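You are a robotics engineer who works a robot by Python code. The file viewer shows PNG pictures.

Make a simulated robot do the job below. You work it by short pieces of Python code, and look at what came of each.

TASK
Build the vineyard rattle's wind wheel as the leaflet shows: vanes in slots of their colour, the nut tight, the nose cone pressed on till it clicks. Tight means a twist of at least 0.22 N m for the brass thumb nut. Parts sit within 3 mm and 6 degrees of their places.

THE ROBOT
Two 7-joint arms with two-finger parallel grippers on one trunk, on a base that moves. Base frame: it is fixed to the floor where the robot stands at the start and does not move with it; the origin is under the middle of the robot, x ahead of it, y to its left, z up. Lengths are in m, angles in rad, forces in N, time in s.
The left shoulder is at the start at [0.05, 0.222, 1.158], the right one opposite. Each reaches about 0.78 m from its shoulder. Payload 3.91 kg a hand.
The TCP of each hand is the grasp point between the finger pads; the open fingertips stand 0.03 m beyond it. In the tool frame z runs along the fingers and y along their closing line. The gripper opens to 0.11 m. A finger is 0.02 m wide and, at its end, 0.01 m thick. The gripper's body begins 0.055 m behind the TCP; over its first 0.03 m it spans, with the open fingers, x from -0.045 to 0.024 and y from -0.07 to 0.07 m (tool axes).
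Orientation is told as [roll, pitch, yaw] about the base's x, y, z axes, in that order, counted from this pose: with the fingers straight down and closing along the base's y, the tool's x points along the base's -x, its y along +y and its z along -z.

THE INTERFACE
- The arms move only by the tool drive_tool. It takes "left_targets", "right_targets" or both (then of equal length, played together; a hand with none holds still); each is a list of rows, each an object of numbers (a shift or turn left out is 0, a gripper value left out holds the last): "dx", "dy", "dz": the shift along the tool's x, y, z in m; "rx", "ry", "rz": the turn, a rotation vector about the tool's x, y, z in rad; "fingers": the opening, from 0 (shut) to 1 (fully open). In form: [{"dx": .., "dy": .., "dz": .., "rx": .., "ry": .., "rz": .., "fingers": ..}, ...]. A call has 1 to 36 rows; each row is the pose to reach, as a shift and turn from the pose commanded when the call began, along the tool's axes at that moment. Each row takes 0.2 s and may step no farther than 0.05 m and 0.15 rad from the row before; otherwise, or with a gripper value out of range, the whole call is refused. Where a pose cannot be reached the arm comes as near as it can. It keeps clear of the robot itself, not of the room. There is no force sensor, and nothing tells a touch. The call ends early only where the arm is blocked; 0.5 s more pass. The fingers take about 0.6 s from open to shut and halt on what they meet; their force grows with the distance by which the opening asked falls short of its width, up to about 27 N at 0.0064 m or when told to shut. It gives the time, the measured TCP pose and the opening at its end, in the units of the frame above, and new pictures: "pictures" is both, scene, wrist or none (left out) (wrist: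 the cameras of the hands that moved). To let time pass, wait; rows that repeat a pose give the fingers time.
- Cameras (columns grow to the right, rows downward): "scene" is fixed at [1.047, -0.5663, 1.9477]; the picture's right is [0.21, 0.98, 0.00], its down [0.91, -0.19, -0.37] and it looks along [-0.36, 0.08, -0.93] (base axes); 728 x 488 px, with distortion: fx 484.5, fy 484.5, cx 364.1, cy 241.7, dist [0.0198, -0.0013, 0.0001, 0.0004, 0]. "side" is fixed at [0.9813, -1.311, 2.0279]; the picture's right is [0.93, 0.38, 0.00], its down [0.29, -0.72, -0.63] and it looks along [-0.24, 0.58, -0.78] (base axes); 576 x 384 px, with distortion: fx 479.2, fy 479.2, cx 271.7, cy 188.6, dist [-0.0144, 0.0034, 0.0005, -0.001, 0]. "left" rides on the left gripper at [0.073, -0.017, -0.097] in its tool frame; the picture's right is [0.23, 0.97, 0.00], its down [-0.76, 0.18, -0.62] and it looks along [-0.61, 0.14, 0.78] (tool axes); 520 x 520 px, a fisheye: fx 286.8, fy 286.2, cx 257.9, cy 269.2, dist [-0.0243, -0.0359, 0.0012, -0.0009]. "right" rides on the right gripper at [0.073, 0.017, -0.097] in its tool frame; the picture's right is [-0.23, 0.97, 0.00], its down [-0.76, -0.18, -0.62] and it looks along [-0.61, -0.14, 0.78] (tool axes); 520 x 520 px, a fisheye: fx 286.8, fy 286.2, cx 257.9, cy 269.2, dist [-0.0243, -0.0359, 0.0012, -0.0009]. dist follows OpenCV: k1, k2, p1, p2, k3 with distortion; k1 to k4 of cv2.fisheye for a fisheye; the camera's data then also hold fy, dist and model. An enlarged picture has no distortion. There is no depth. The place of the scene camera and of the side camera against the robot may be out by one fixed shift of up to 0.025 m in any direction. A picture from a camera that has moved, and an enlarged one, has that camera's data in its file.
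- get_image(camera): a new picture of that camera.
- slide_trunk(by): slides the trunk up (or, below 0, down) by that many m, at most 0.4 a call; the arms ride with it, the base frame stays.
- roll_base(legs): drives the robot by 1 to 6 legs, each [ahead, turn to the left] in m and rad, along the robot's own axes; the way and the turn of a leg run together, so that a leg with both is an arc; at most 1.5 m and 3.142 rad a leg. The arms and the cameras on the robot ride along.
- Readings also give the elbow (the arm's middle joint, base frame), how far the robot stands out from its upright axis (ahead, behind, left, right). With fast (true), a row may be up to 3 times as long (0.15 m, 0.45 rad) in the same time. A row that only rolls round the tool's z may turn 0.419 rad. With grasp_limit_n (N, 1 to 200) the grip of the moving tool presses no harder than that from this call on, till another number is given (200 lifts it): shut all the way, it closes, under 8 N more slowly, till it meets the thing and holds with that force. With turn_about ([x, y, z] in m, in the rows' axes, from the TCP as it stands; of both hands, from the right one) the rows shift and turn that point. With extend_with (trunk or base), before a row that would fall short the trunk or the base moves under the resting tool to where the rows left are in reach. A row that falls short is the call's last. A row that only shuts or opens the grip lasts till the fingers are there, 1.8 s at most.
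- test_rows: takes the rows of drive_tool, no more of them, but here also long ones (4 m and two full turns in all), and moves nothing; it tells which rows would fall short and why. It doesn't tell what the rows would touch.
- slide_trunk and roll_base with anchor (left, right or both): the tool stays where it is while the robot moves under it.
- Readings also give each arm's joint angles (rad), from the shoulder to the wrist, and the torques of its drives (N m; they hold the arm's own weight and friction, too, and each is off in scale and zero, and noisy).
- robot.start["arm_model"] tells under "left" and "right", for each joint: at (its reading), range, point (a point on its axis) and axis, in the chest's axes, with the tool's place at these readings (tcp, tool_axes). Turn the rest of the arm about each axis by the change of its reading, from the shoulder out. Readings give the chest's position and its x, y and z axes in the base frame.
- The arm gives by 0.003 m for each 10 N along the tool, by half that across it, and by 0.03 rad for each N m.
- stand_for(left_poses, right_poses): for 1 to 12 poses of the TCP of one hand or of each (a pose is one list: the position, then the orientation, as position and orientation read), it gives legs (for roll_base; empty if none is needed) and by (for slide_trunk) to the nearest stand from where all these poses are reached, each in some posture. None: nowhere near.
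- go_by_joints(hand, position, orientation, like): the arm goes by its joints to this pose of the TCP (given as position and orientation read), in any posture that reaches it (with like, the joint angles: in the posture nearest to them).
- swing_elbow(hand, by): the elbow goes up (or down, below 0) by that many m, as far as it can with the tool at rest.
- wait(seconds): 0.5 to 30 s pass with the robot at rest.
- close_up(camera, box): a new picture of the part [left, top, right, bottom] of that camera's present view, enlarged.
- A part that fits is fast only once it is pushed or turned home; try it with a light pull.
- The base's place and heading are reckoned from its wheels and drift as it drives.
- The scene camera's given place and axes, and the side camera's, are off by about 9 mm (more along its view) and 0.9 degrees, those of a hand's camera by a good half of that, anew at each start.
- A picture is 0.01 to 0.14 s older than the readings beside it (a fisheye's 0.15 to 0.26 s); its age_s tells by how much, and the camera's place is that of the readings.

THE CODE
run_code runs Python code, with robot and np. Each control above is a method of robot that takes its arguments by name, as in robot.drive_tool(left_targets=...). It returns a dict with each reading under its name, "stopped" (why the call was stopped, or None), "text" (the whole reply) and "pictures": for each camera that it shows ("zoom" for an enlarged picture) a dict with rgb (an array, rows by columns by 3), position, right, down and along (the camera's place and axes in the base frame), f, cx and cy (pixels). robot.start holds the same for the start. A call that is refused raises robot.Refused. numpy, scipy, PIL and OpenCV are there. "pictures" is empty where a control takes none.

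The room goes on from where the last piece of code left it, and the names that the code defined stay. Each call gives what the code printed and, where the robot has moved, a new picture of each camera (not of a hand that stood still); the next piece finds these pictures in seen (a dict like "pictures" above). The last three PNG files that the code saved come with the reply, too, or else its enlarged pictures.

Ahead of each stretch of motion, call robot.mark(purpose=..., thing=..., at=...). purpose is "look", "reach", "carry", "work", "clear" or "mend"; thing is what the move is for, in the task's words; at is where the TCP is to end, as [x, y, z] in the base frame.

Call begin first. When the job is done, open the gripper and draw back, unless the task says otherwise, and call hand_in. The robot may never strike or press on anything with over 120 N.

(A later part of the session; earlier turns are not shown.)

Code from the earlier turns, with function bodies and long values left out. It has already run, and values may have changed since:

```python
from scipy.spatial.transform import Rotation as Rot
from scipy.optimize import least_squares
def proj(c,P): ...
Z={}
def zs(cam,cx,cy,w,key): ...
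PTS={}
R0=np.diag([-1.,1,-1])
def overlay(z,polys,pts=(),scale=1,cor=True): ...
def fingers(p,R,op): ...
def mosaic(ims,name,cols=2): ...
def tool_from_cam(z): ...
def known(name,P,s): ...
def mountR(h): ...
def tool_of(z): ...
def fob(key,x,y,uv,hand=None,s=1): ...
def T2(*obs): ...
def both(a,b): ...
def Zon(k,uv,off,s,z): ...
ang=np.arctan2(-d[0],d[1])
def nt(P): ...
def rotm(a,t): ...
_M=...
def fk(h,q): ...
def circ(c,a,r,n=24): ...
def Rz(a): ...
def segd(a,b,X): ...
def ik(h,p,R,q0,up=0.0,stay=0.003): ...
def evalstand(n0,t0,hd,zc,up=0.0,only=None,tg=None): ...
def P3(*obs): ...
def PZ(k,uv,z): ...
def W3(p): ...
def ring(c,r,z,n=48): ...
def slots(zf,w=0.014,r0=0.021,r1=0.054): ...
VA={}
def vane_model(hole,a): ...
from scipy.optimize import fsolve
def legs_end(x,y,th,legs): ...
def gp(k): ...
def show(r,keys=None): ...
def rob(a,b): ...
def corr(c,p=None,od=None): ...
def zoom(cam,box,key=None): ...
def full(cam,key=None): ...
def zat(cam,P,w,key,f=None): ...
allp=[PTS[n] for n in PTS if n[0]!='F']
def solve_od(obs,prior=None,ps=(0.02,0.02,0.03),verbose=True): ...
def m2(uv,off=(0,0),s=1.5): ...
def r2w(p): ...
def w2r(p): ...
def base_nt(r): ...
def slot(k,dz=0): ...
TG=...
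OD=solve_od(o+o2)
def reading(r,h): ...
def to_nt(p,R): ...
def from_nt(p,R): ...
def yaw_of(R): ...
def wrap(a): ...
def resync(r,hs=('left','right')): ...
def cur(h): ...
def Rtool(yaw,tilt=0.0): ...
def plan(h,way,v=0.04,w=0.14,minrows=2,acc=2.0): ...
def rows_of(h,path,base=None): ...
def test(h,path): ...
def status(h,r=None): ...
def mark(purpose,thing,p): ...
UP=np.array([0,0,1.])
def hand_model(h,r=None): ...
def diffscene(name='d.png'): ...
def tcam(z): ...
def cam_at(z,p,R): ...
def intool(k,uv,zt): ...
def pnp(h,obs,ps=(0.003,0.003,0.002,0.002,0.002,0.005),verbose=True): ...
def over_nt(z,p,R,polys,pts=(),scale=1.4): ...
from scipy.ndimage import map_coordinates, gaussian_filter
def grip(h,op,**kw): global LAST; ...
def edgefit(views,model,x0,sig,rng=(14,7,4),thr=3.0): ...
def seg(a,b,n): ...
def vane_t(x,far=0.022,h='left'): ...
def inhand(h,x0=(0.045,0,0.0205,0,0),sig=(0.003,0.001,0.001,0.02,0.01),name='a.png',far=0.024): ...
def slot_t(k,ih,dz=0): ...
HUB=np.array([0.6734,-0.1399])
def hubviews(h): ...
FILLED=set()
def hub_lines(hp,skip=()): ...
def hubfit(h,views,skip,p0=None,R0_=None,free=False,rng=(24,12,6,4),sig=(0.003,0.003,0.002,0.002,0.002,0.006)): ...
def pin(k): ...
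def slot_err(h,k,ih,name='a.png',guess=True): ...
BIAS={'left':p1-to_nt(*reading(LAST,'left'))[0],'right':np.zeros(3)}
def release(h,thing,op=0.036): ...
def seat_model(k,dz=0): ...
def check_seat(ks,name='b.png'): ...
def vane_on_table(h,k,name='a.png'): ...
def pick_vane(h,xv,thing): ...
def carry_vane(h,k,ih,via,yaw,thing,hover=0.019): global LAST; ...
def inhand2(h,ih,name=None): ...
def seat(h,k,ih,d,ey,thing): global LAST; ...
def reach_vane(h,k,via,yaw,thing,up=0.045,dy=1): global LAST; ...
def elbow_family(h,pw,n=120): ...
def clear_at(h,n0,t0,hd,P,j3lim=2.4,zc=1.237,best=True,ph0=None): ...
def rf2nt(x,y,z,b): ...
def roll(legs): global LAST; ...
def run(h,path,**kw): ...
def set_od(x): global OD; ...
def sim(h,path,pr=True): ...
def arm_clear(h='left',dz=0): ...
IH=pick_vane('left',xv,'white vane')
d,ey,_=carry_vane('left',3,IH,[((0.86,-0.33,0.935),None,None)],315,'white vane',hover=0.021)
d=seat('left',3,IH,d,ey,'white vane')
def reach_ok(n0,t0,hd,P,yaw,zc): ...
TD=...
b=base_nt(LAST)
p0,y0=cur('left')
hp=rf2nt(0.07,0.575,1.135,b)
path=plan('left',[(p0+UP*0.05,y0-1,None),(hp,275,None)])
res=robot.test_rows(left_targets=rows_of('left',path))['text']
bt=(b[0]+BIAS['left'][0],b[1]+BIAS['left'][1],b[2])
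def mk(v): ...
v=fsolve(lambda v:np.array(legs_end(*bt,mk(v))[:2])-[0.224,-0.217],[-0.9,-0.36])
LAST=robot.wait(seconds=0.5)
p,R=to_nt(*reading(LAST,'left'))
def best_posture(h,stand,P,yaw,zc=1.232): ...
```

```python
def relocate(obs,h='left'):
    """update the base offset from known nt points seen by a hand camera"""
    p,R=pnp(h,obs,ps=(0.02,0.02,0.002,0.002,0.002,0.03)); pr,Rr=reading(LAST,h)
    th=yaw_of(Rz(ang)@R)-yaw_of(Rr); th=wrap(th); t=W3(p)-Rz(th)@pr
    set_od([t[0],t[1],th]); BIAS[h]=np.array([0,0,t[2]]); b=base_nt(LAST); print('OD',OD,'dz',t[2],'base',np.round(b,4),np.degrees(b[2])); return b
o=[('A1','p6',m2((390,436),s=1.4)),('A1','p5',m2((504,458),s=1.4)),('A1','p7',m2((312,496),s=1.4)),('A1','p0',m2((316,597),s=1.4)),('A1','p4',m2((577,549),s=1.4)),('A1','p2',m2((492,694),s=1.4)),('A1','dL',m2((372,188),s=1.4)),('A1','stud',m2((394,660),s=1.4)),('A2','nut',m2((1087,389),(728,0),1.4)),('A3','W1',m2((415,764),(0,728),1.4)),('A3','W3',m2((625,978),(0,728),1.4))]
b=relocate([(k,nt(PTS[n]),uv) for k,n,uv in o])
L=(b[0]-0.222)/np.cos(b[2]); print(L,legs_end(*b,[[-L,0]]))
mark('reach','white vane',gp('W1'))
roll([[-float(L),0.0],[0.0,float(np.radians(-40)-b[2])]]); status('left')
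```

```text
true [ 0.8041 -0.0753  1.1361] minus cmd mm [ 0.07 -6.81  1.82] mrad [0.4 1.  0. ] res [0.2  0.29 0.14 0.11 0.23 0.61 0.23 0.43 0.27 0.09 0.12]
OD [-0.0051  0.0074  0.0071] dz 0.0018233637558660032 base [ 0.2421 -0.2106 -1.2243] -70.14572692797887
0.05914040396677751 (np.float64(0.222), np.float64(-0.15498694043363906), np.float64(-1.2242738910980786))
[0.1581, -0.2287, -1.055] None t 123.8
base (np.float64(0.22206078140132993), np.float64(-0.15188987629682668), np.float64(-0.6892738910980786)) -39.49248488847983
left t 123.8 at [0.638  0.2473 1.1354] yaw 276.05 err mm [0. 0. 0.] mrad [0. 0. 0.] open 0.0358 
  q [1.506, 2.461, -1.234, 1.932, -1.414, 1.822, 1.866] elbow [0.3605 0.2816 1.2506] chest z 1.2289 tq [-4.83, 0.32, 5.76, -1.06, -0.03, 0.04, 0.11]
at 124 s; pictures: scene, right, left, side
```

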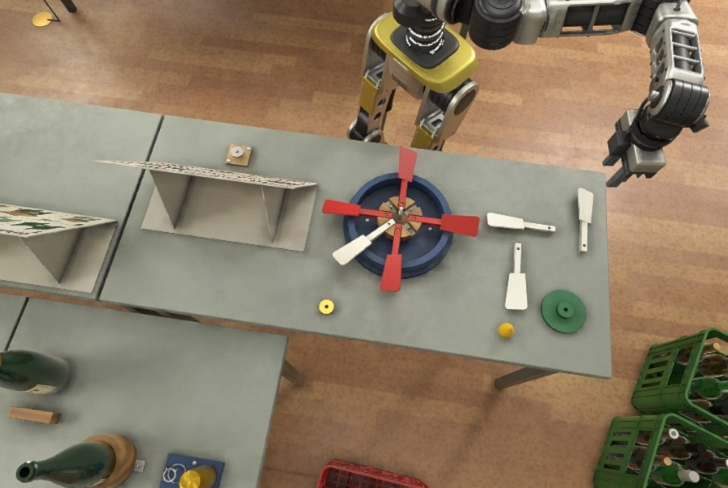

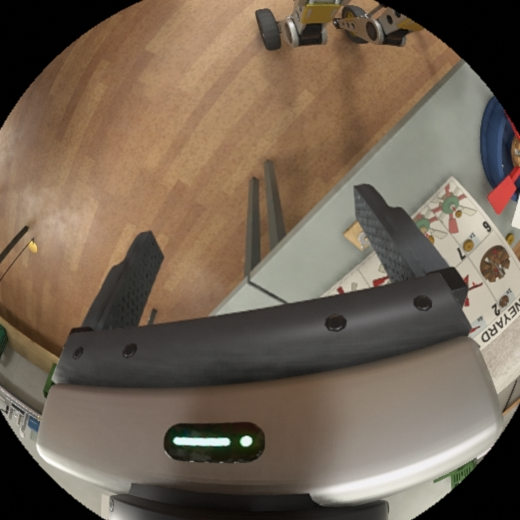

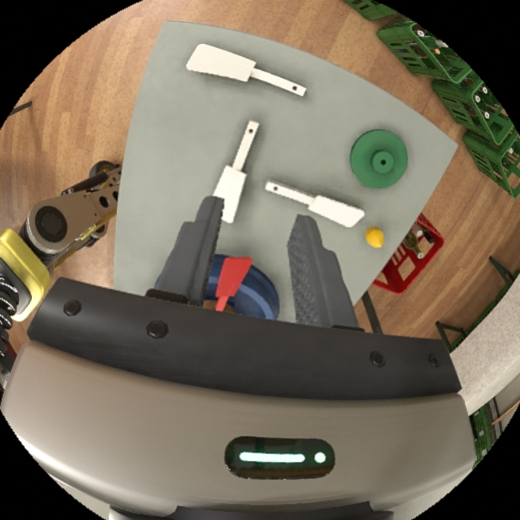

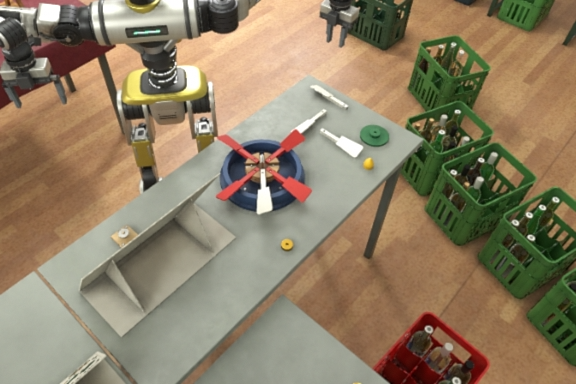

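```python
LAST=robot.wait(seconds=0.5)
fl=full('left'); p,R=to_nt(*reading(LAST,'left')); o=[]; ims=[]
for n in ['W1','W2','W3','disc']:
    uv=proj(cam_at(fl,p,R),nt(PTS[n]))[0]; z=zs('left',uv[0],uv[1],86,'B'+n); u0=proj(cam_at(z,p,R),nt(PTS[n]))[0]
    gI=gaussian_filter(z['rgb'].astype(float).max(2),5); x0,y0=int(u0[0])-35,int(u0[1])-35; w=gI[y0:y0+70,x0:x0+70]-gaussian_filter(z['rgb'].astype(float).max(2),14)[y0:y0+70,x0:x0+70]; j,i=np.unravel_index(w.argmin(),w.shape)
    print(n,u0,(i+x0,j+y0))
    ims.append(over_nt(z,p,R,[],[PTS[n]]))
mosaic(ims,'a.png')
```

```text
W1 [263.9724 294.1262] (np.int64(273), np.int64(293))
W2 [237.7001 312.4689] (np.int64(245), np.int64(316))
W3 [255.2988 277.4102] (np.int64(262), np.int64(277))
disc [210.1227 303.4898] (np.int64(212), np.int64(307))
at 124 s; pictures: scene, side, a.png
```

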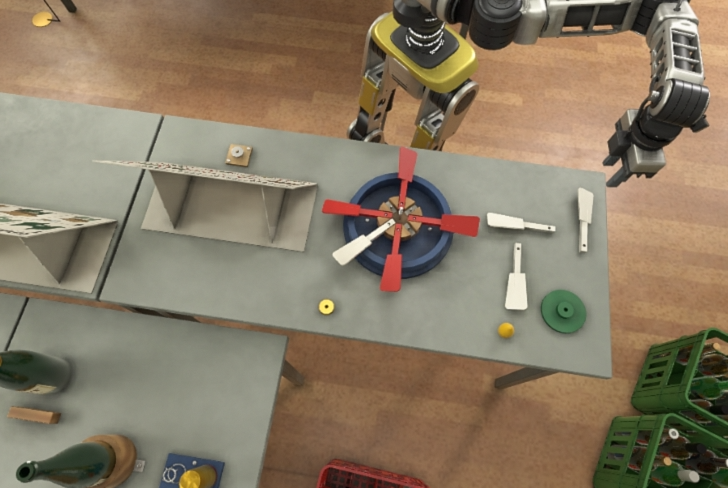

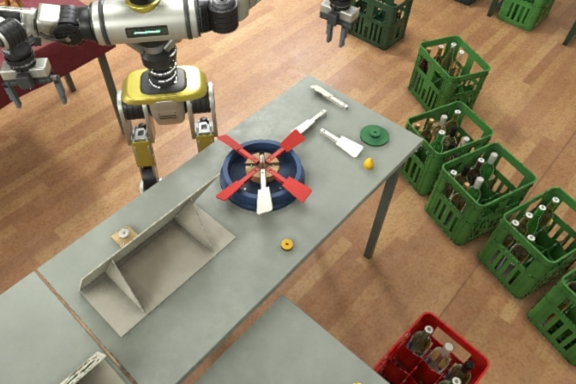

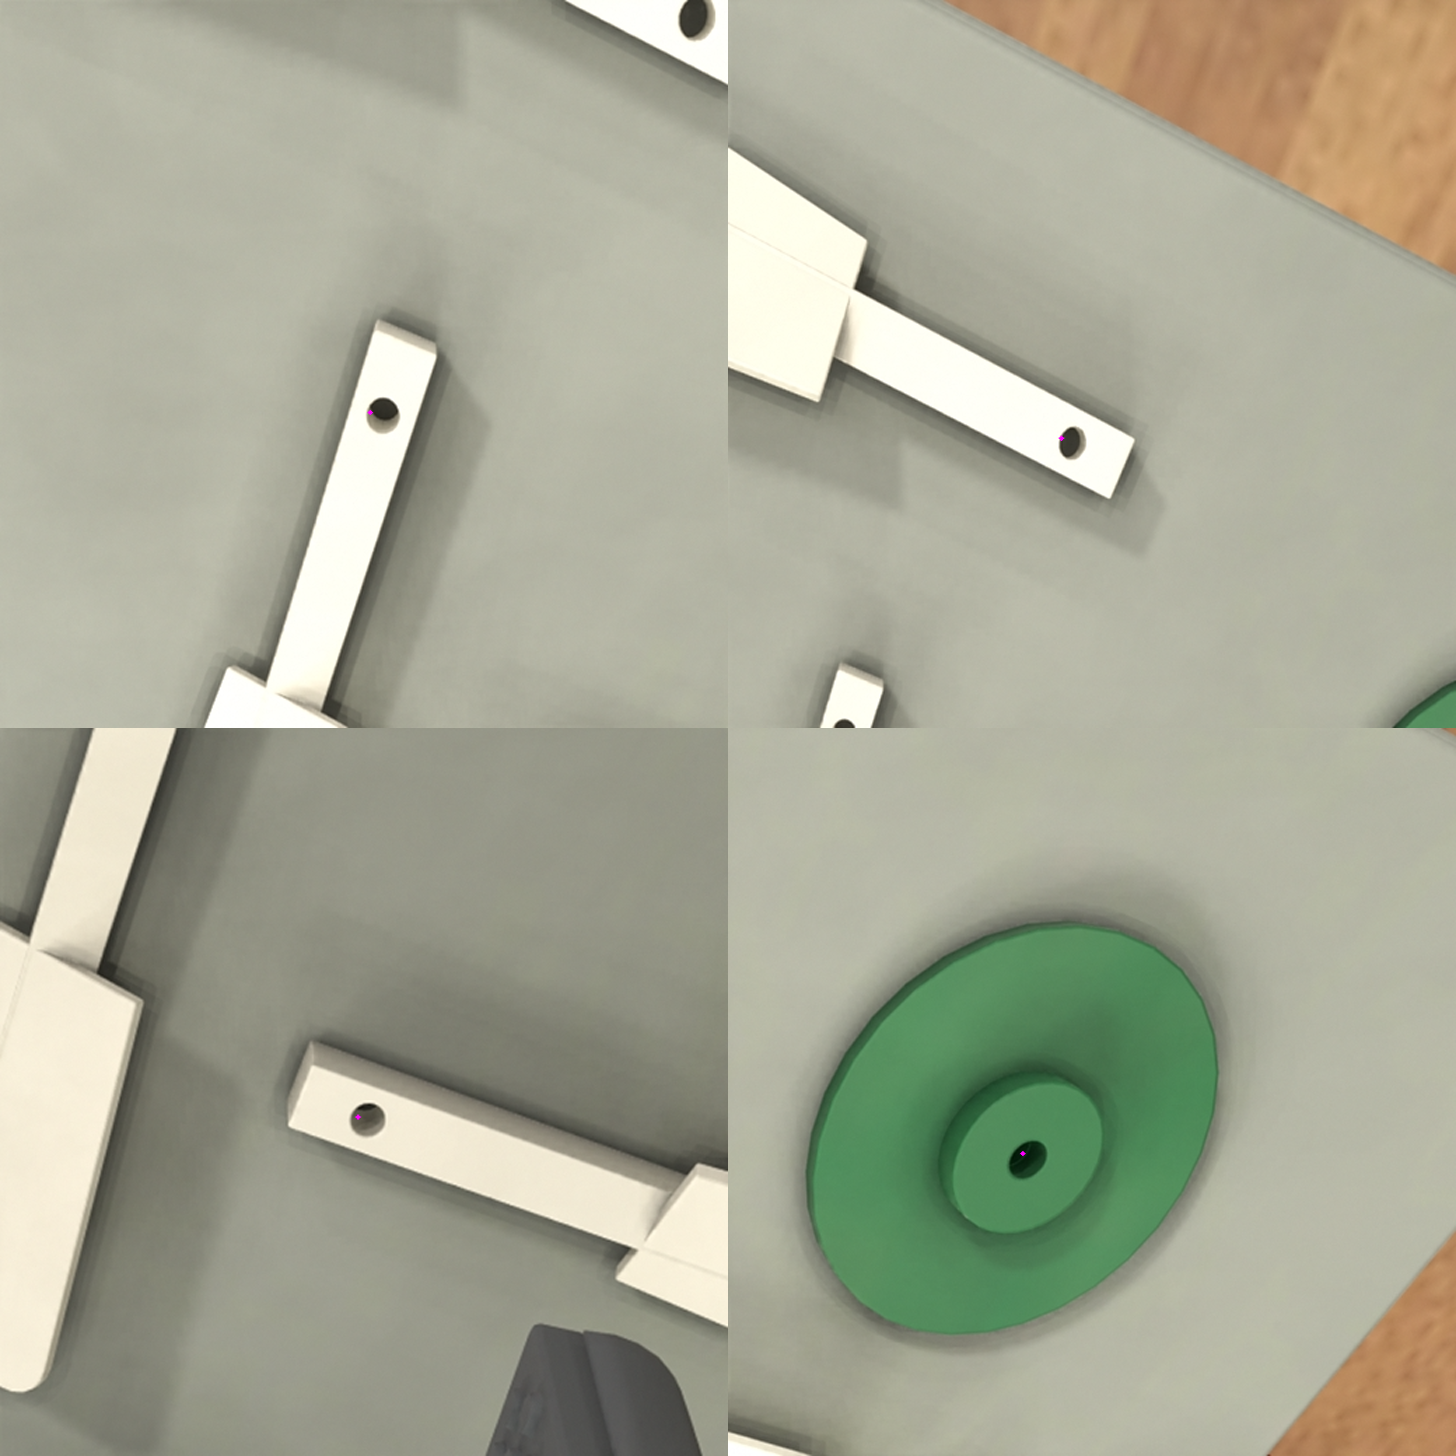

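```python
o=[('BW1','W1',m2((382.5,415),s=1.4)),('BW2','W2',m2((1073,443),(728,0),1.4)),('BW3','W3',m2((367.5,1119.5),(0,728),1.4)),('Bdisc','disc',m2((1027.5,1159.5),(728,728),1.4))]
b=relocate([(k,nt(PTS[n]),uv) for k,n,uv in o])
PD=(p,R)=to_nt(*reading(LAST,'left')); PD=(p+BIAS['left'],R)
uv=proj(cam_at(fl,*PD),nt(PTS['cone'])-UP*0.02)[0]; zs('left',uv[0],uv[1],50,'Bcone')
g=gp('W1')
path=plan('left',[(g+UP*0.12+[0,0.005,0],271,None),(g+UP*0.03,270,None)])
res=robot.test_rows(left_targets=rows_of('left',path+[(g,path[-1][1],path[-1][2],path[-1][3])]))['text']; print(res)
if res=='every row is in reach':
    mark('reach','white vane',g); run('left',path); LAST=robot.wait(seconds=0.5); xv=vane_on_table('left','W1')
```

```text
true [0.6348 0.2474 1.1365] minus cmd mm [-3.24  0.18  1.08] mrad [ 0.1 -0.6  6.4] res [0.06 0.21 0.09 0.18]
OD [-0.008   0.0039  0.0135] dz 0.0010837507577716732 base [ 0.2215 -0.1547 -0.6829] -39.12743774737522
every row is in reach
NOTE ["left joints allow a turn about the tool's z of: [5.061, -1.047]"]
left t 126.5 at [0.6274 0.1919 0.8625] yaw 270.05 err mm [ 1.4  0.7 -1.4] mrad [ 1. -5.  1.] open 0.0358 
  q [1.621, 2.311, -2.217, 1.984, -1.881, 1.033, 2.028] elbow [0.399  0.2814 1.2045] chest z 1.2274 tq [-2.88, -0.2, 5.09, 0.68, -0.03, 0.07, 0.12]
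vane in tool mm [43.45 -1.67 49.8 ] expected [44.35 -1.27 49.73] yaw 0.78 res 0.47
at 127 s; pictures: scene, left, side, a.png
```

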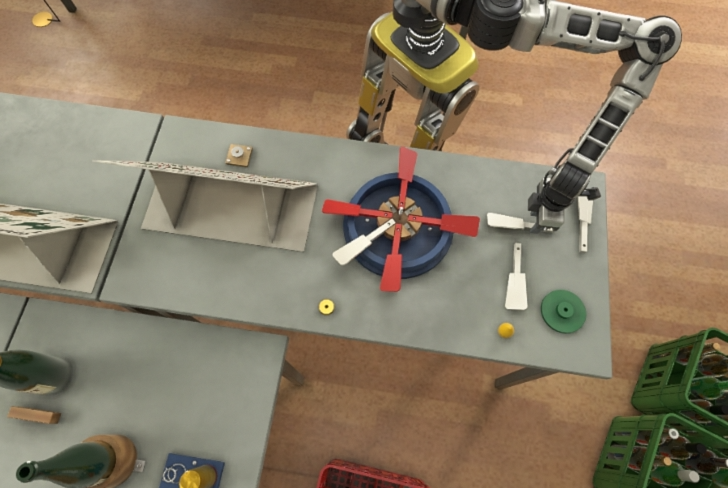

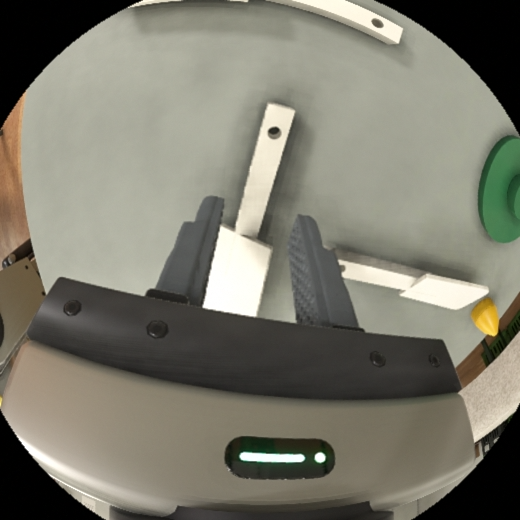

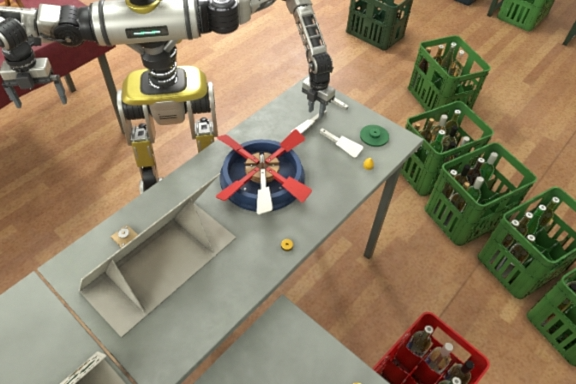

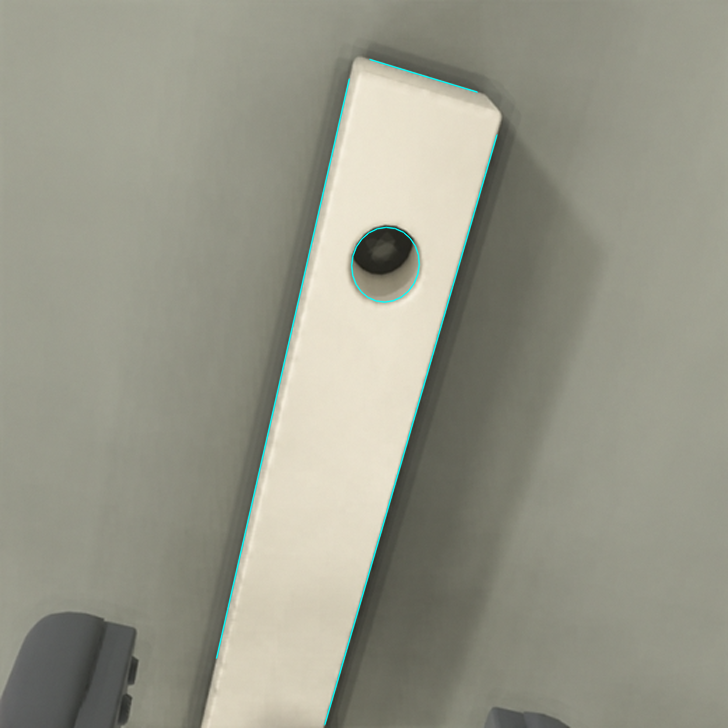

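```python
IH=pick_vane('left',xv,'white vane')
d,ey,_=carry_vane('left',1,IH,[((0.632,0.15,0.945),None,None),((0.635,-0.12,0.968),None,None)],225,'white vane',hover=0.021)
IH2,_=inhand2('left',IH,'b.png')
```

```text
NOTE ["left joints allow a turn about the tool's z of: [5.236, -1.047]"]
left t 128.1 at [0.6236 0.1903 0.8345] yaw 269.25 err mm [-0.   0.6 -0.3] mrad [ 3. -1.  0.] open 0.0358 
  q [1.658, 2.272, -2.334, 1.934, -1.923, 0.953, 2.039] elbow [0.4102 0.2814 1.1983] chest z 1.2274 tq [-2.74, -0.94, 4.74, 0.91, -0.07, -0.05, 0.11]
left opening 0.013 t 128.7 
in hand mm [44.2  -0.74 20.66] yaw,pitch deg [-0.51 -0.35] res px 0.47
16 rows; every row is in reach
NOTE ["left joints allow a turn about the tool's z of: [5.76, -0.349]"]
left t 132.4 at [ 0.619  -0.1949  0.9072] yaw 225.25 err mm [1.6 1.  2.6] mrad [-3.  1.  4.] open 0.013 
  q [1.461, 1.021, -1.946, 2.157, -1.895, 1.216, 2.679] elbow [0.6849 0.0666 1.2018] chest z 1.2266 tq [8.56, 0.51, 4.9, 1.08, -0.08, 0.02, 0.13]
true [ 0.6199 -0.1947  0.9069] minus cmd mm [2.45 1.22 2.36] mrad [-3.8  1.1  4.6] res px 0.48 []
hole->pin mm [ -1.75  -1.75 -22.12] yaw deg -0.77 slope deg 0.55
in hand mm [44.25 -0.63 20.65] yaw,pitch deg [-0.41 -0.35] res px 0.48
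at 133 s; pictures: scene, left, side, a.png, b.png
```

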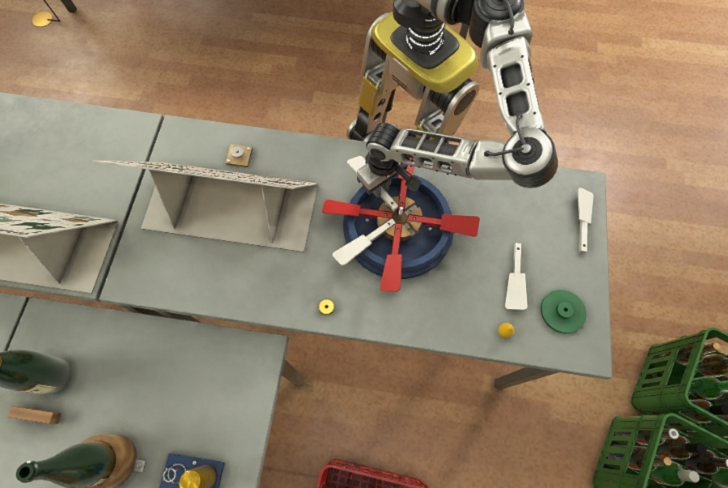

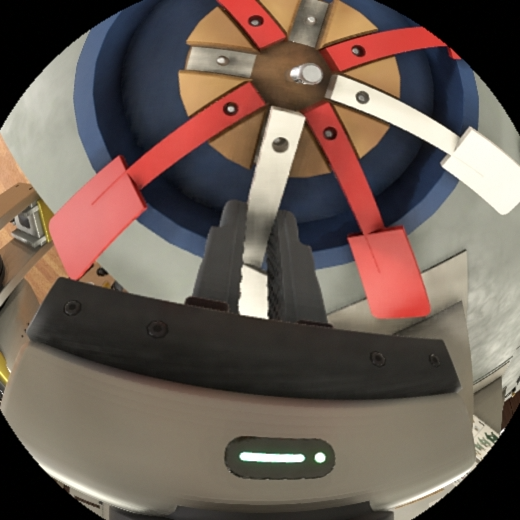

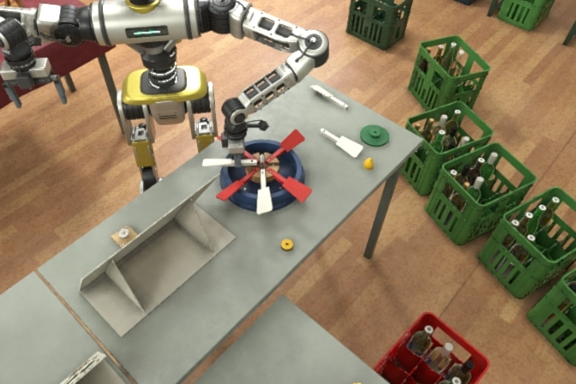

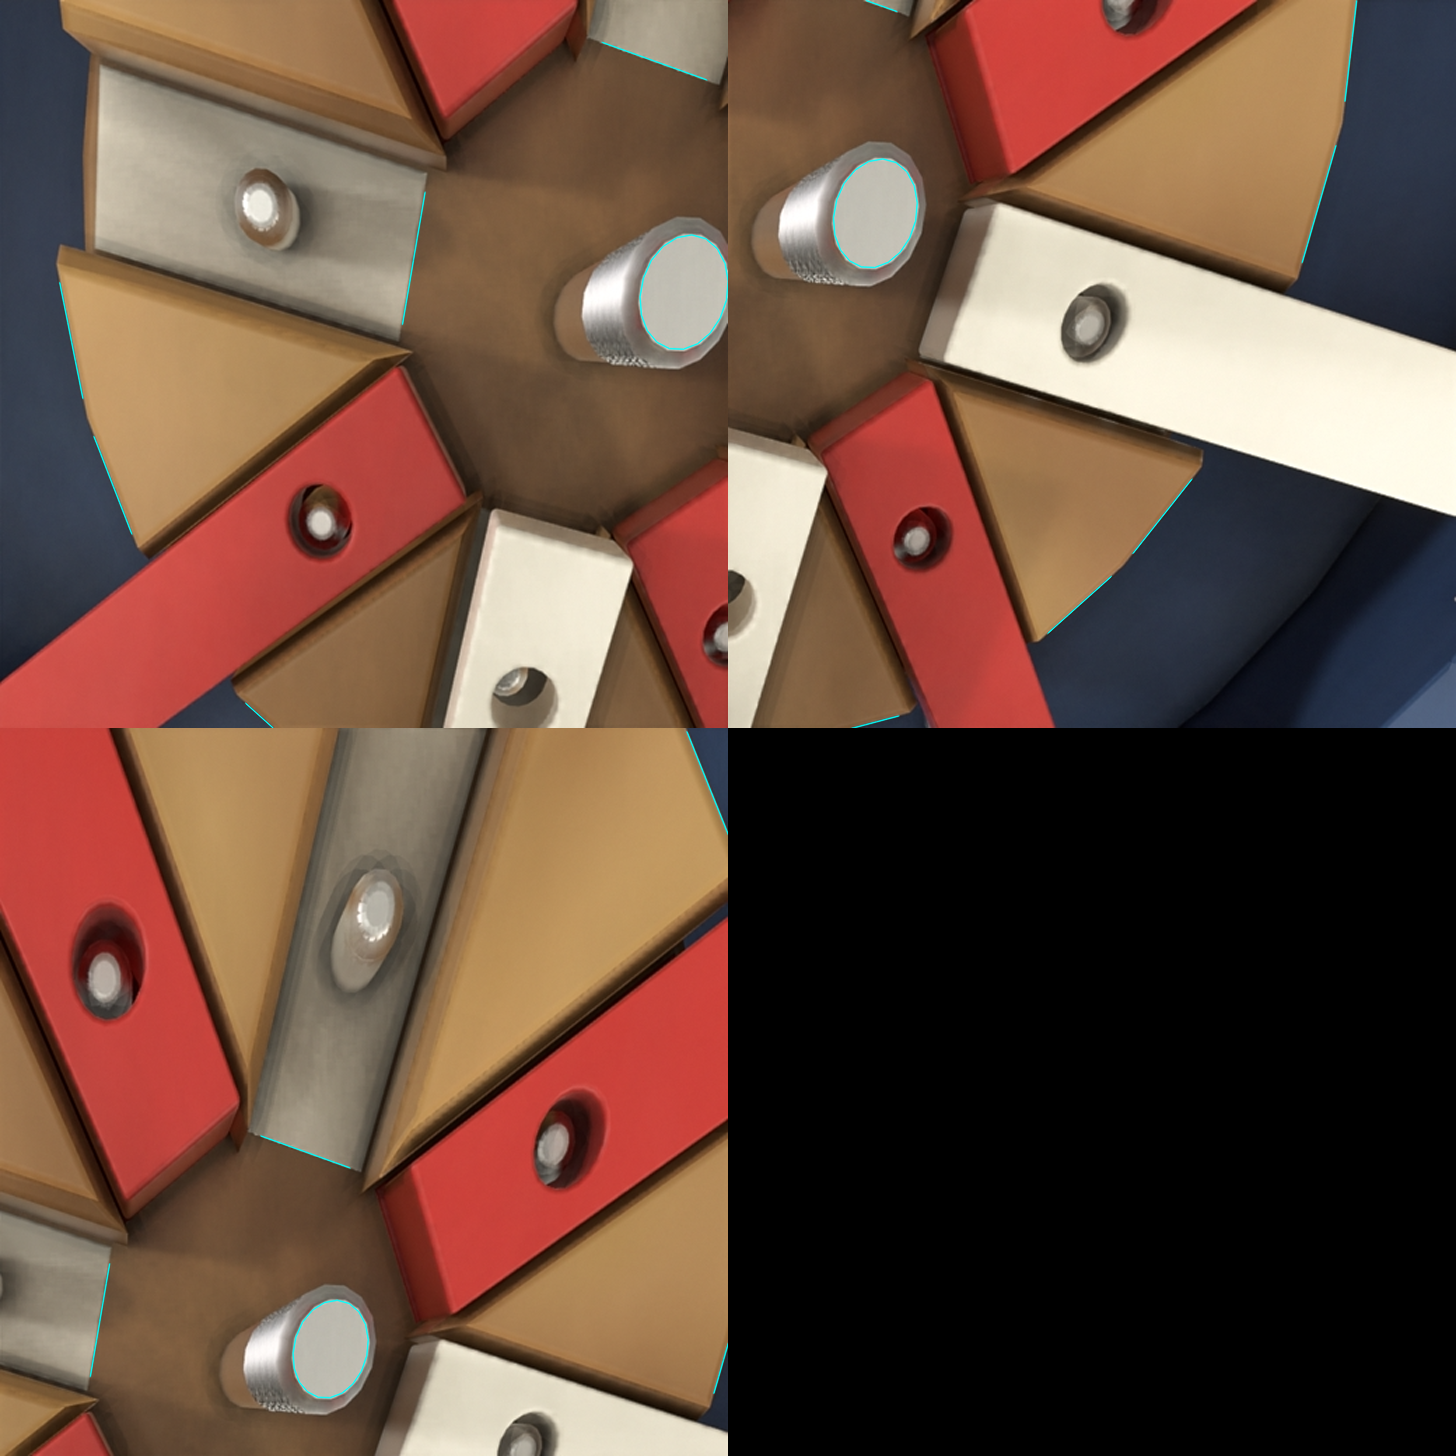

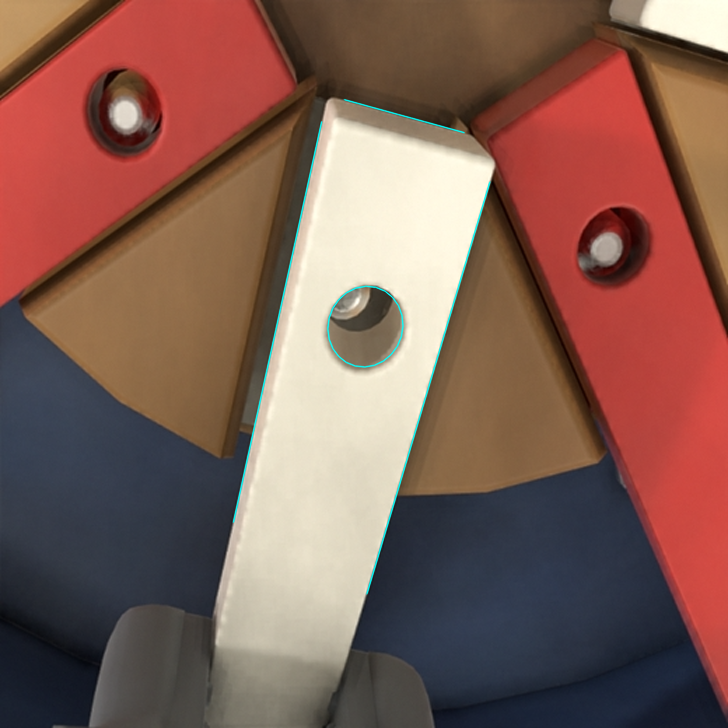

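```python
d=seat('left',1,IH2,d+UP*0.0005,ey*0.8,'white vane')
```

```text
NOTE ["left joints allow a turn about the tool's z of: [5.76, -0.349]"]
left t 134.5 at [ 0.615  -0.1977  0.8865] yaw 224.39 err mm [-0.3 -0.5  2.7] mrad [-3.  0.  0.] open 0.013 
  q [1.412, 0.993, -1.96, 2.124, -1.941, 1.182, 2.681] elbow [0.6868 0.0623 1.1914] chest z 1.2267 tq [7.66, 1.12, 4.44, 1.24, -0.15, -0.22, 0.14]
in hand mm [44.22 -0.61 20.63] yaw,pitch deg [-0.36 -0.35] res px 0.41
true [ 0.6173 -0.196   0.8873] minus cmd mm [2.08 1.27 3.53] mrad [ 0.6 -4.   0.2] res px 0.47 []
hole->pin mm [ 0.04 -0.11 -2.78] yaw deg 0.20 slope deg 0.16
at 135 s; pictures: scene, left, side, a.png
```

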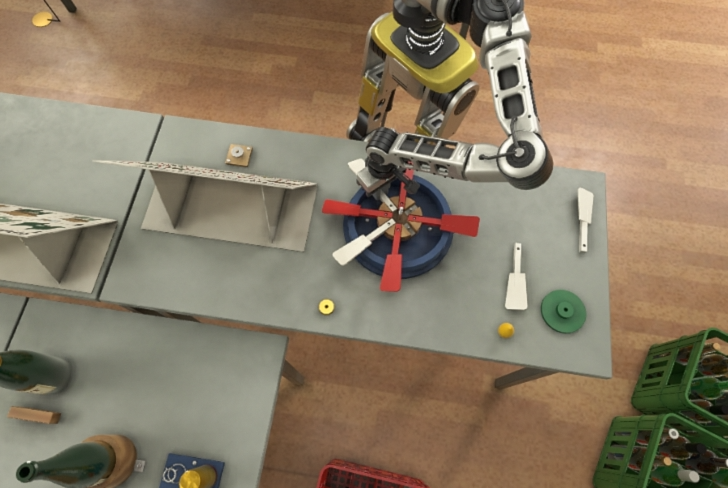

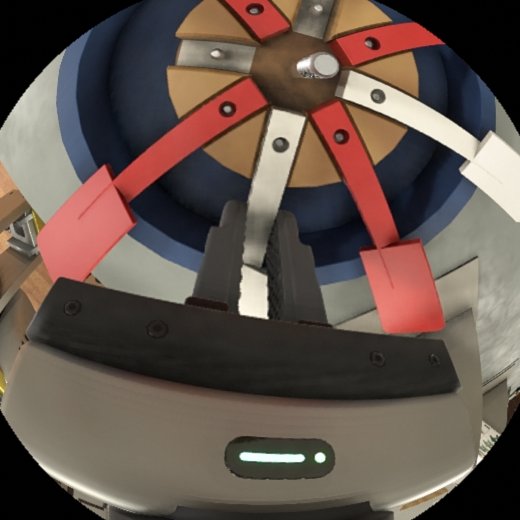

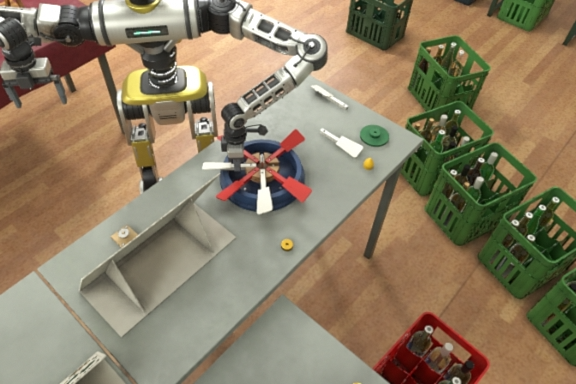

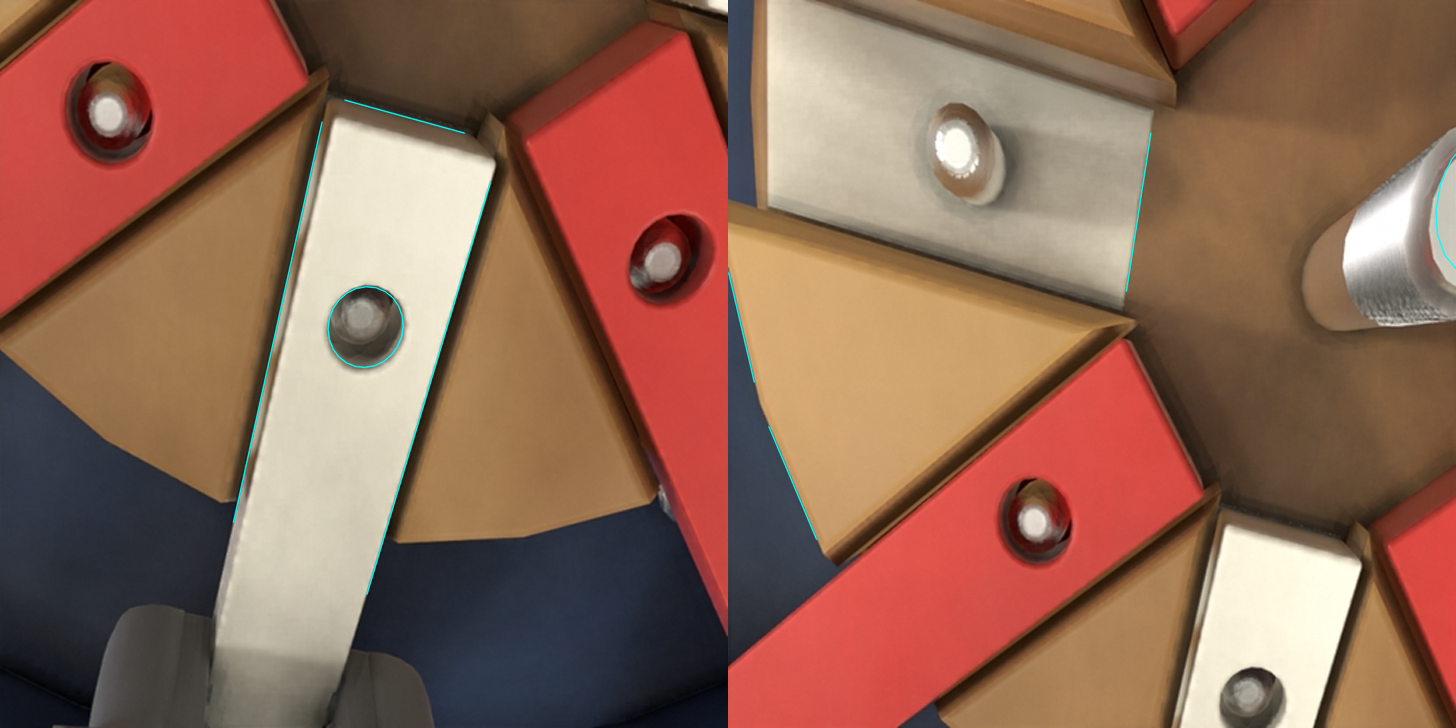

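```python
FILLED.add(1)
def reach_vane(h,k,via,yaw,thing,up=0.045,dy=1):
    global LAST
    p0,y0=cur(h); g=gp(k)-BIAS[h]*[0.5,0.5,0]
    path=plan(h,[(p0+UP*up,y0+dy*np.sign(yaw-y0),None)]+via+[(g+UP*0.075,yaw-4*np.sign(yaw-y0),None),(g+UP*0.03,yaw,None)])
    pp=path+[(g,*path[-1][1:])]; st=int(np.ceil(len(pp)/36))
    res=robot.test_rows(**{h+'_targets':rows_of(h,pp[::-1][::st][::-1])})['text']; print(res); assert res=='every row is in reach'
    mark('reach',thing,g); run(h,path); LAST=robot.wait(seconds=0.5)
    return vane_on_table(h,k)
release('left','white vane')
xv=reach_vane('left','W2',[((0.64,-0.12,0.968),None,None),((0.645,0.12,0.96),None,None)],np.degrees(VA['W2'][1]),'white vane')
check_seat([0,1,2,3,4,6])
```

```text
left opening 0.0358 t 135.2 
every row is in reach
NOTE ["left joints allow a turn about the tool's z of: [2.793, -3.142]"]
left t 139.5 at [0.6147 0.322  0.8639] yaw 177.85 err mm [ 0.1 -0.6  0. ] mrad [-3.  2.  3.] open 0.0358 
  q [1.496, 2.34, -2.176, 1.597, -1.52, 0.913, -0.131] elbow [0.3903 0.2839 1.2294] chest z 1.2252 tq [-5.42, 1.17, 5.17, -0.57, -0.04, 0.04, 0.15]
vane in tool mm [46.18 -1.87 49.77] expected [45.91 -1.63 50.91] yaw 0.10 res 0.11
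at 140 s; pictures: scene, left, side, a.png, b.png
```

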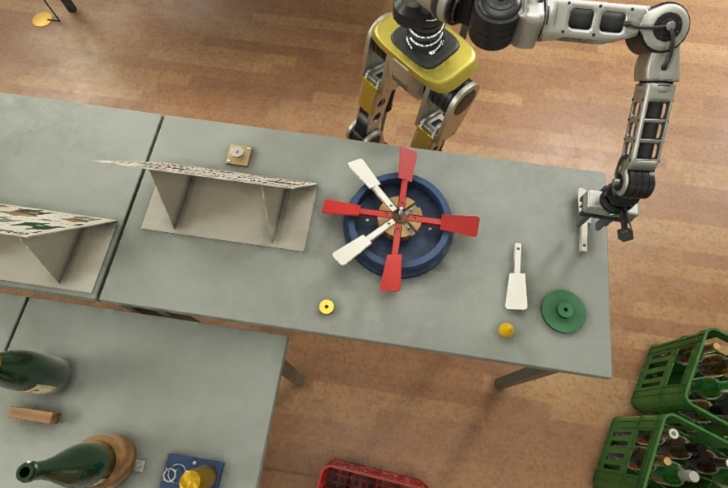

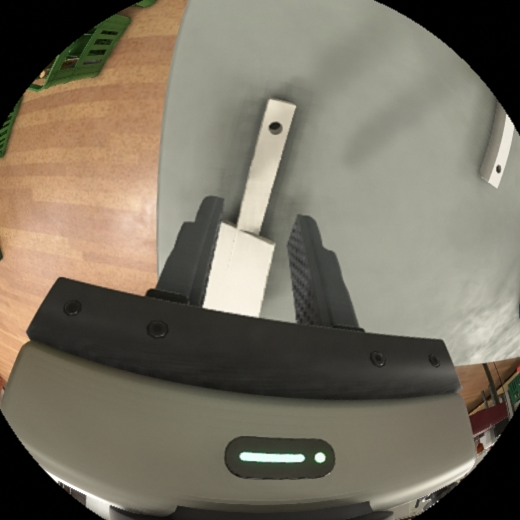

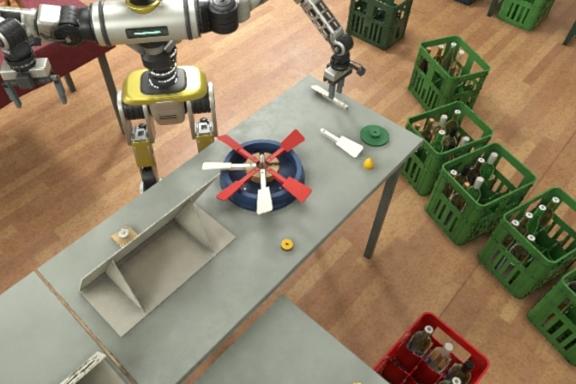

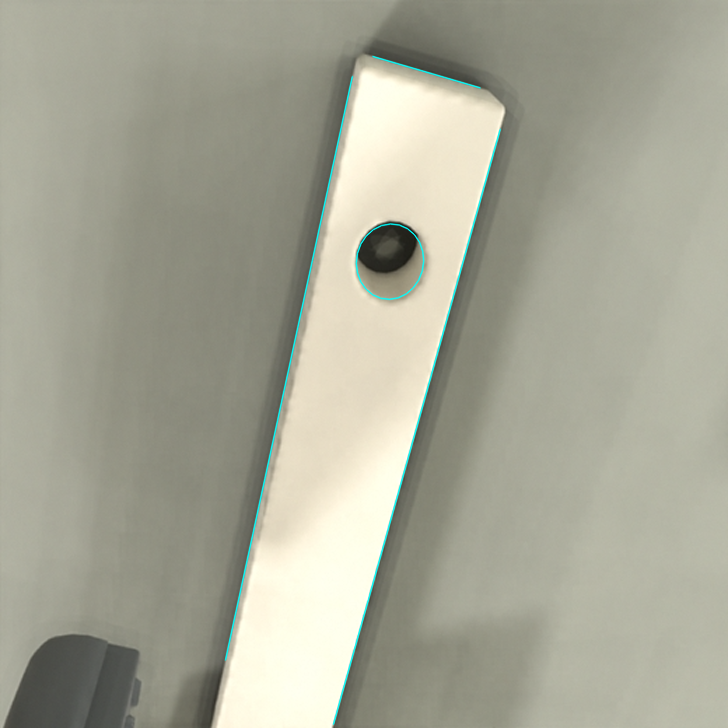

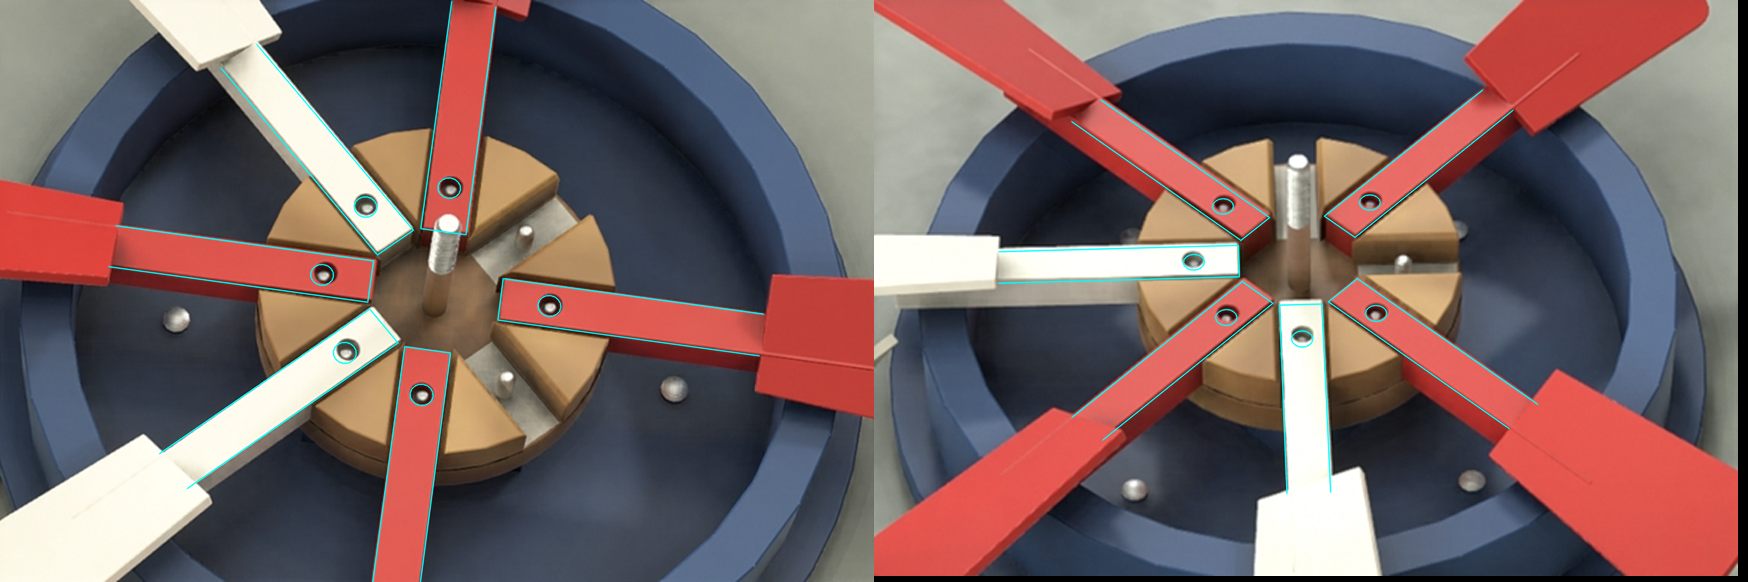

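```python
IH=pick_vane('left',xv,'white vane')
d,ey,_=carry_vane('left',7,IH,[((0.63,0.14,0.94),None,None)],135,'white vane',hover=0.021)
IH2,_=inhand2('left',IH,'b.png')
```

```text
NOTE ["left joints allow a turn about the tool's z of: [2.793, -3.142]"]
left t 141.2 at [0.6157 0.3239 0.8355] yaw 177.45 err mm [-0.2 -0.6  0.7] mrad [-4.  2. -2.] open 0.0358 
  q [1.564, 2.295, -2.286, 1.524, -1.52, 0.855, -0.152] elbow [0.3989 0.285  1.2123] chest z 1.2252 tq [-4.59, 0.63, 4.7, -0.77, 0.01, 0.0, 0.07]
left opening 0.0129 t 141.7 
in hand mm [45.37 -0.18 21.06] yaw,pitch deg [ 0.16 -0.21] res px 0.45
15 rows; every row is in reach
NOTE ["left joints allow a turn about the tool's z of: [3.84, -2.094]"]
left t 145.1 at [ 0.614  -0.0857  0.9059] yaw 135.11 err mm [-0.3 -0.9  0.6] mrad [-1. -5.  2.] open 0.0129 
  q [1.246, 1.459, -1.819, 2.354, -2.025, 1.206, 0.888] elbow [0.6226 0.1819 1.2065] chest z 1.2274 tq [4.98, 2.99, 4.34, 1.52, -0.04, -0.05, 0.05]
true [ 0.6156 -0.0851  0.9079] minus cmd mm [ 1.34 -0.26  2.61] mrad [ 1.5 -2.4  2.8] res px 0.48 []
hole->pin mm [  0.7    1.74 -22.85] yaw deg 0.00 slope deg 0.17
in hand mm [45.35 -0.27 21.05] yaw,pitch deg [ 0.17 -0.21] res px 0.04
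at 146 s; pictures: scene, left, side, a.png, b.png
```

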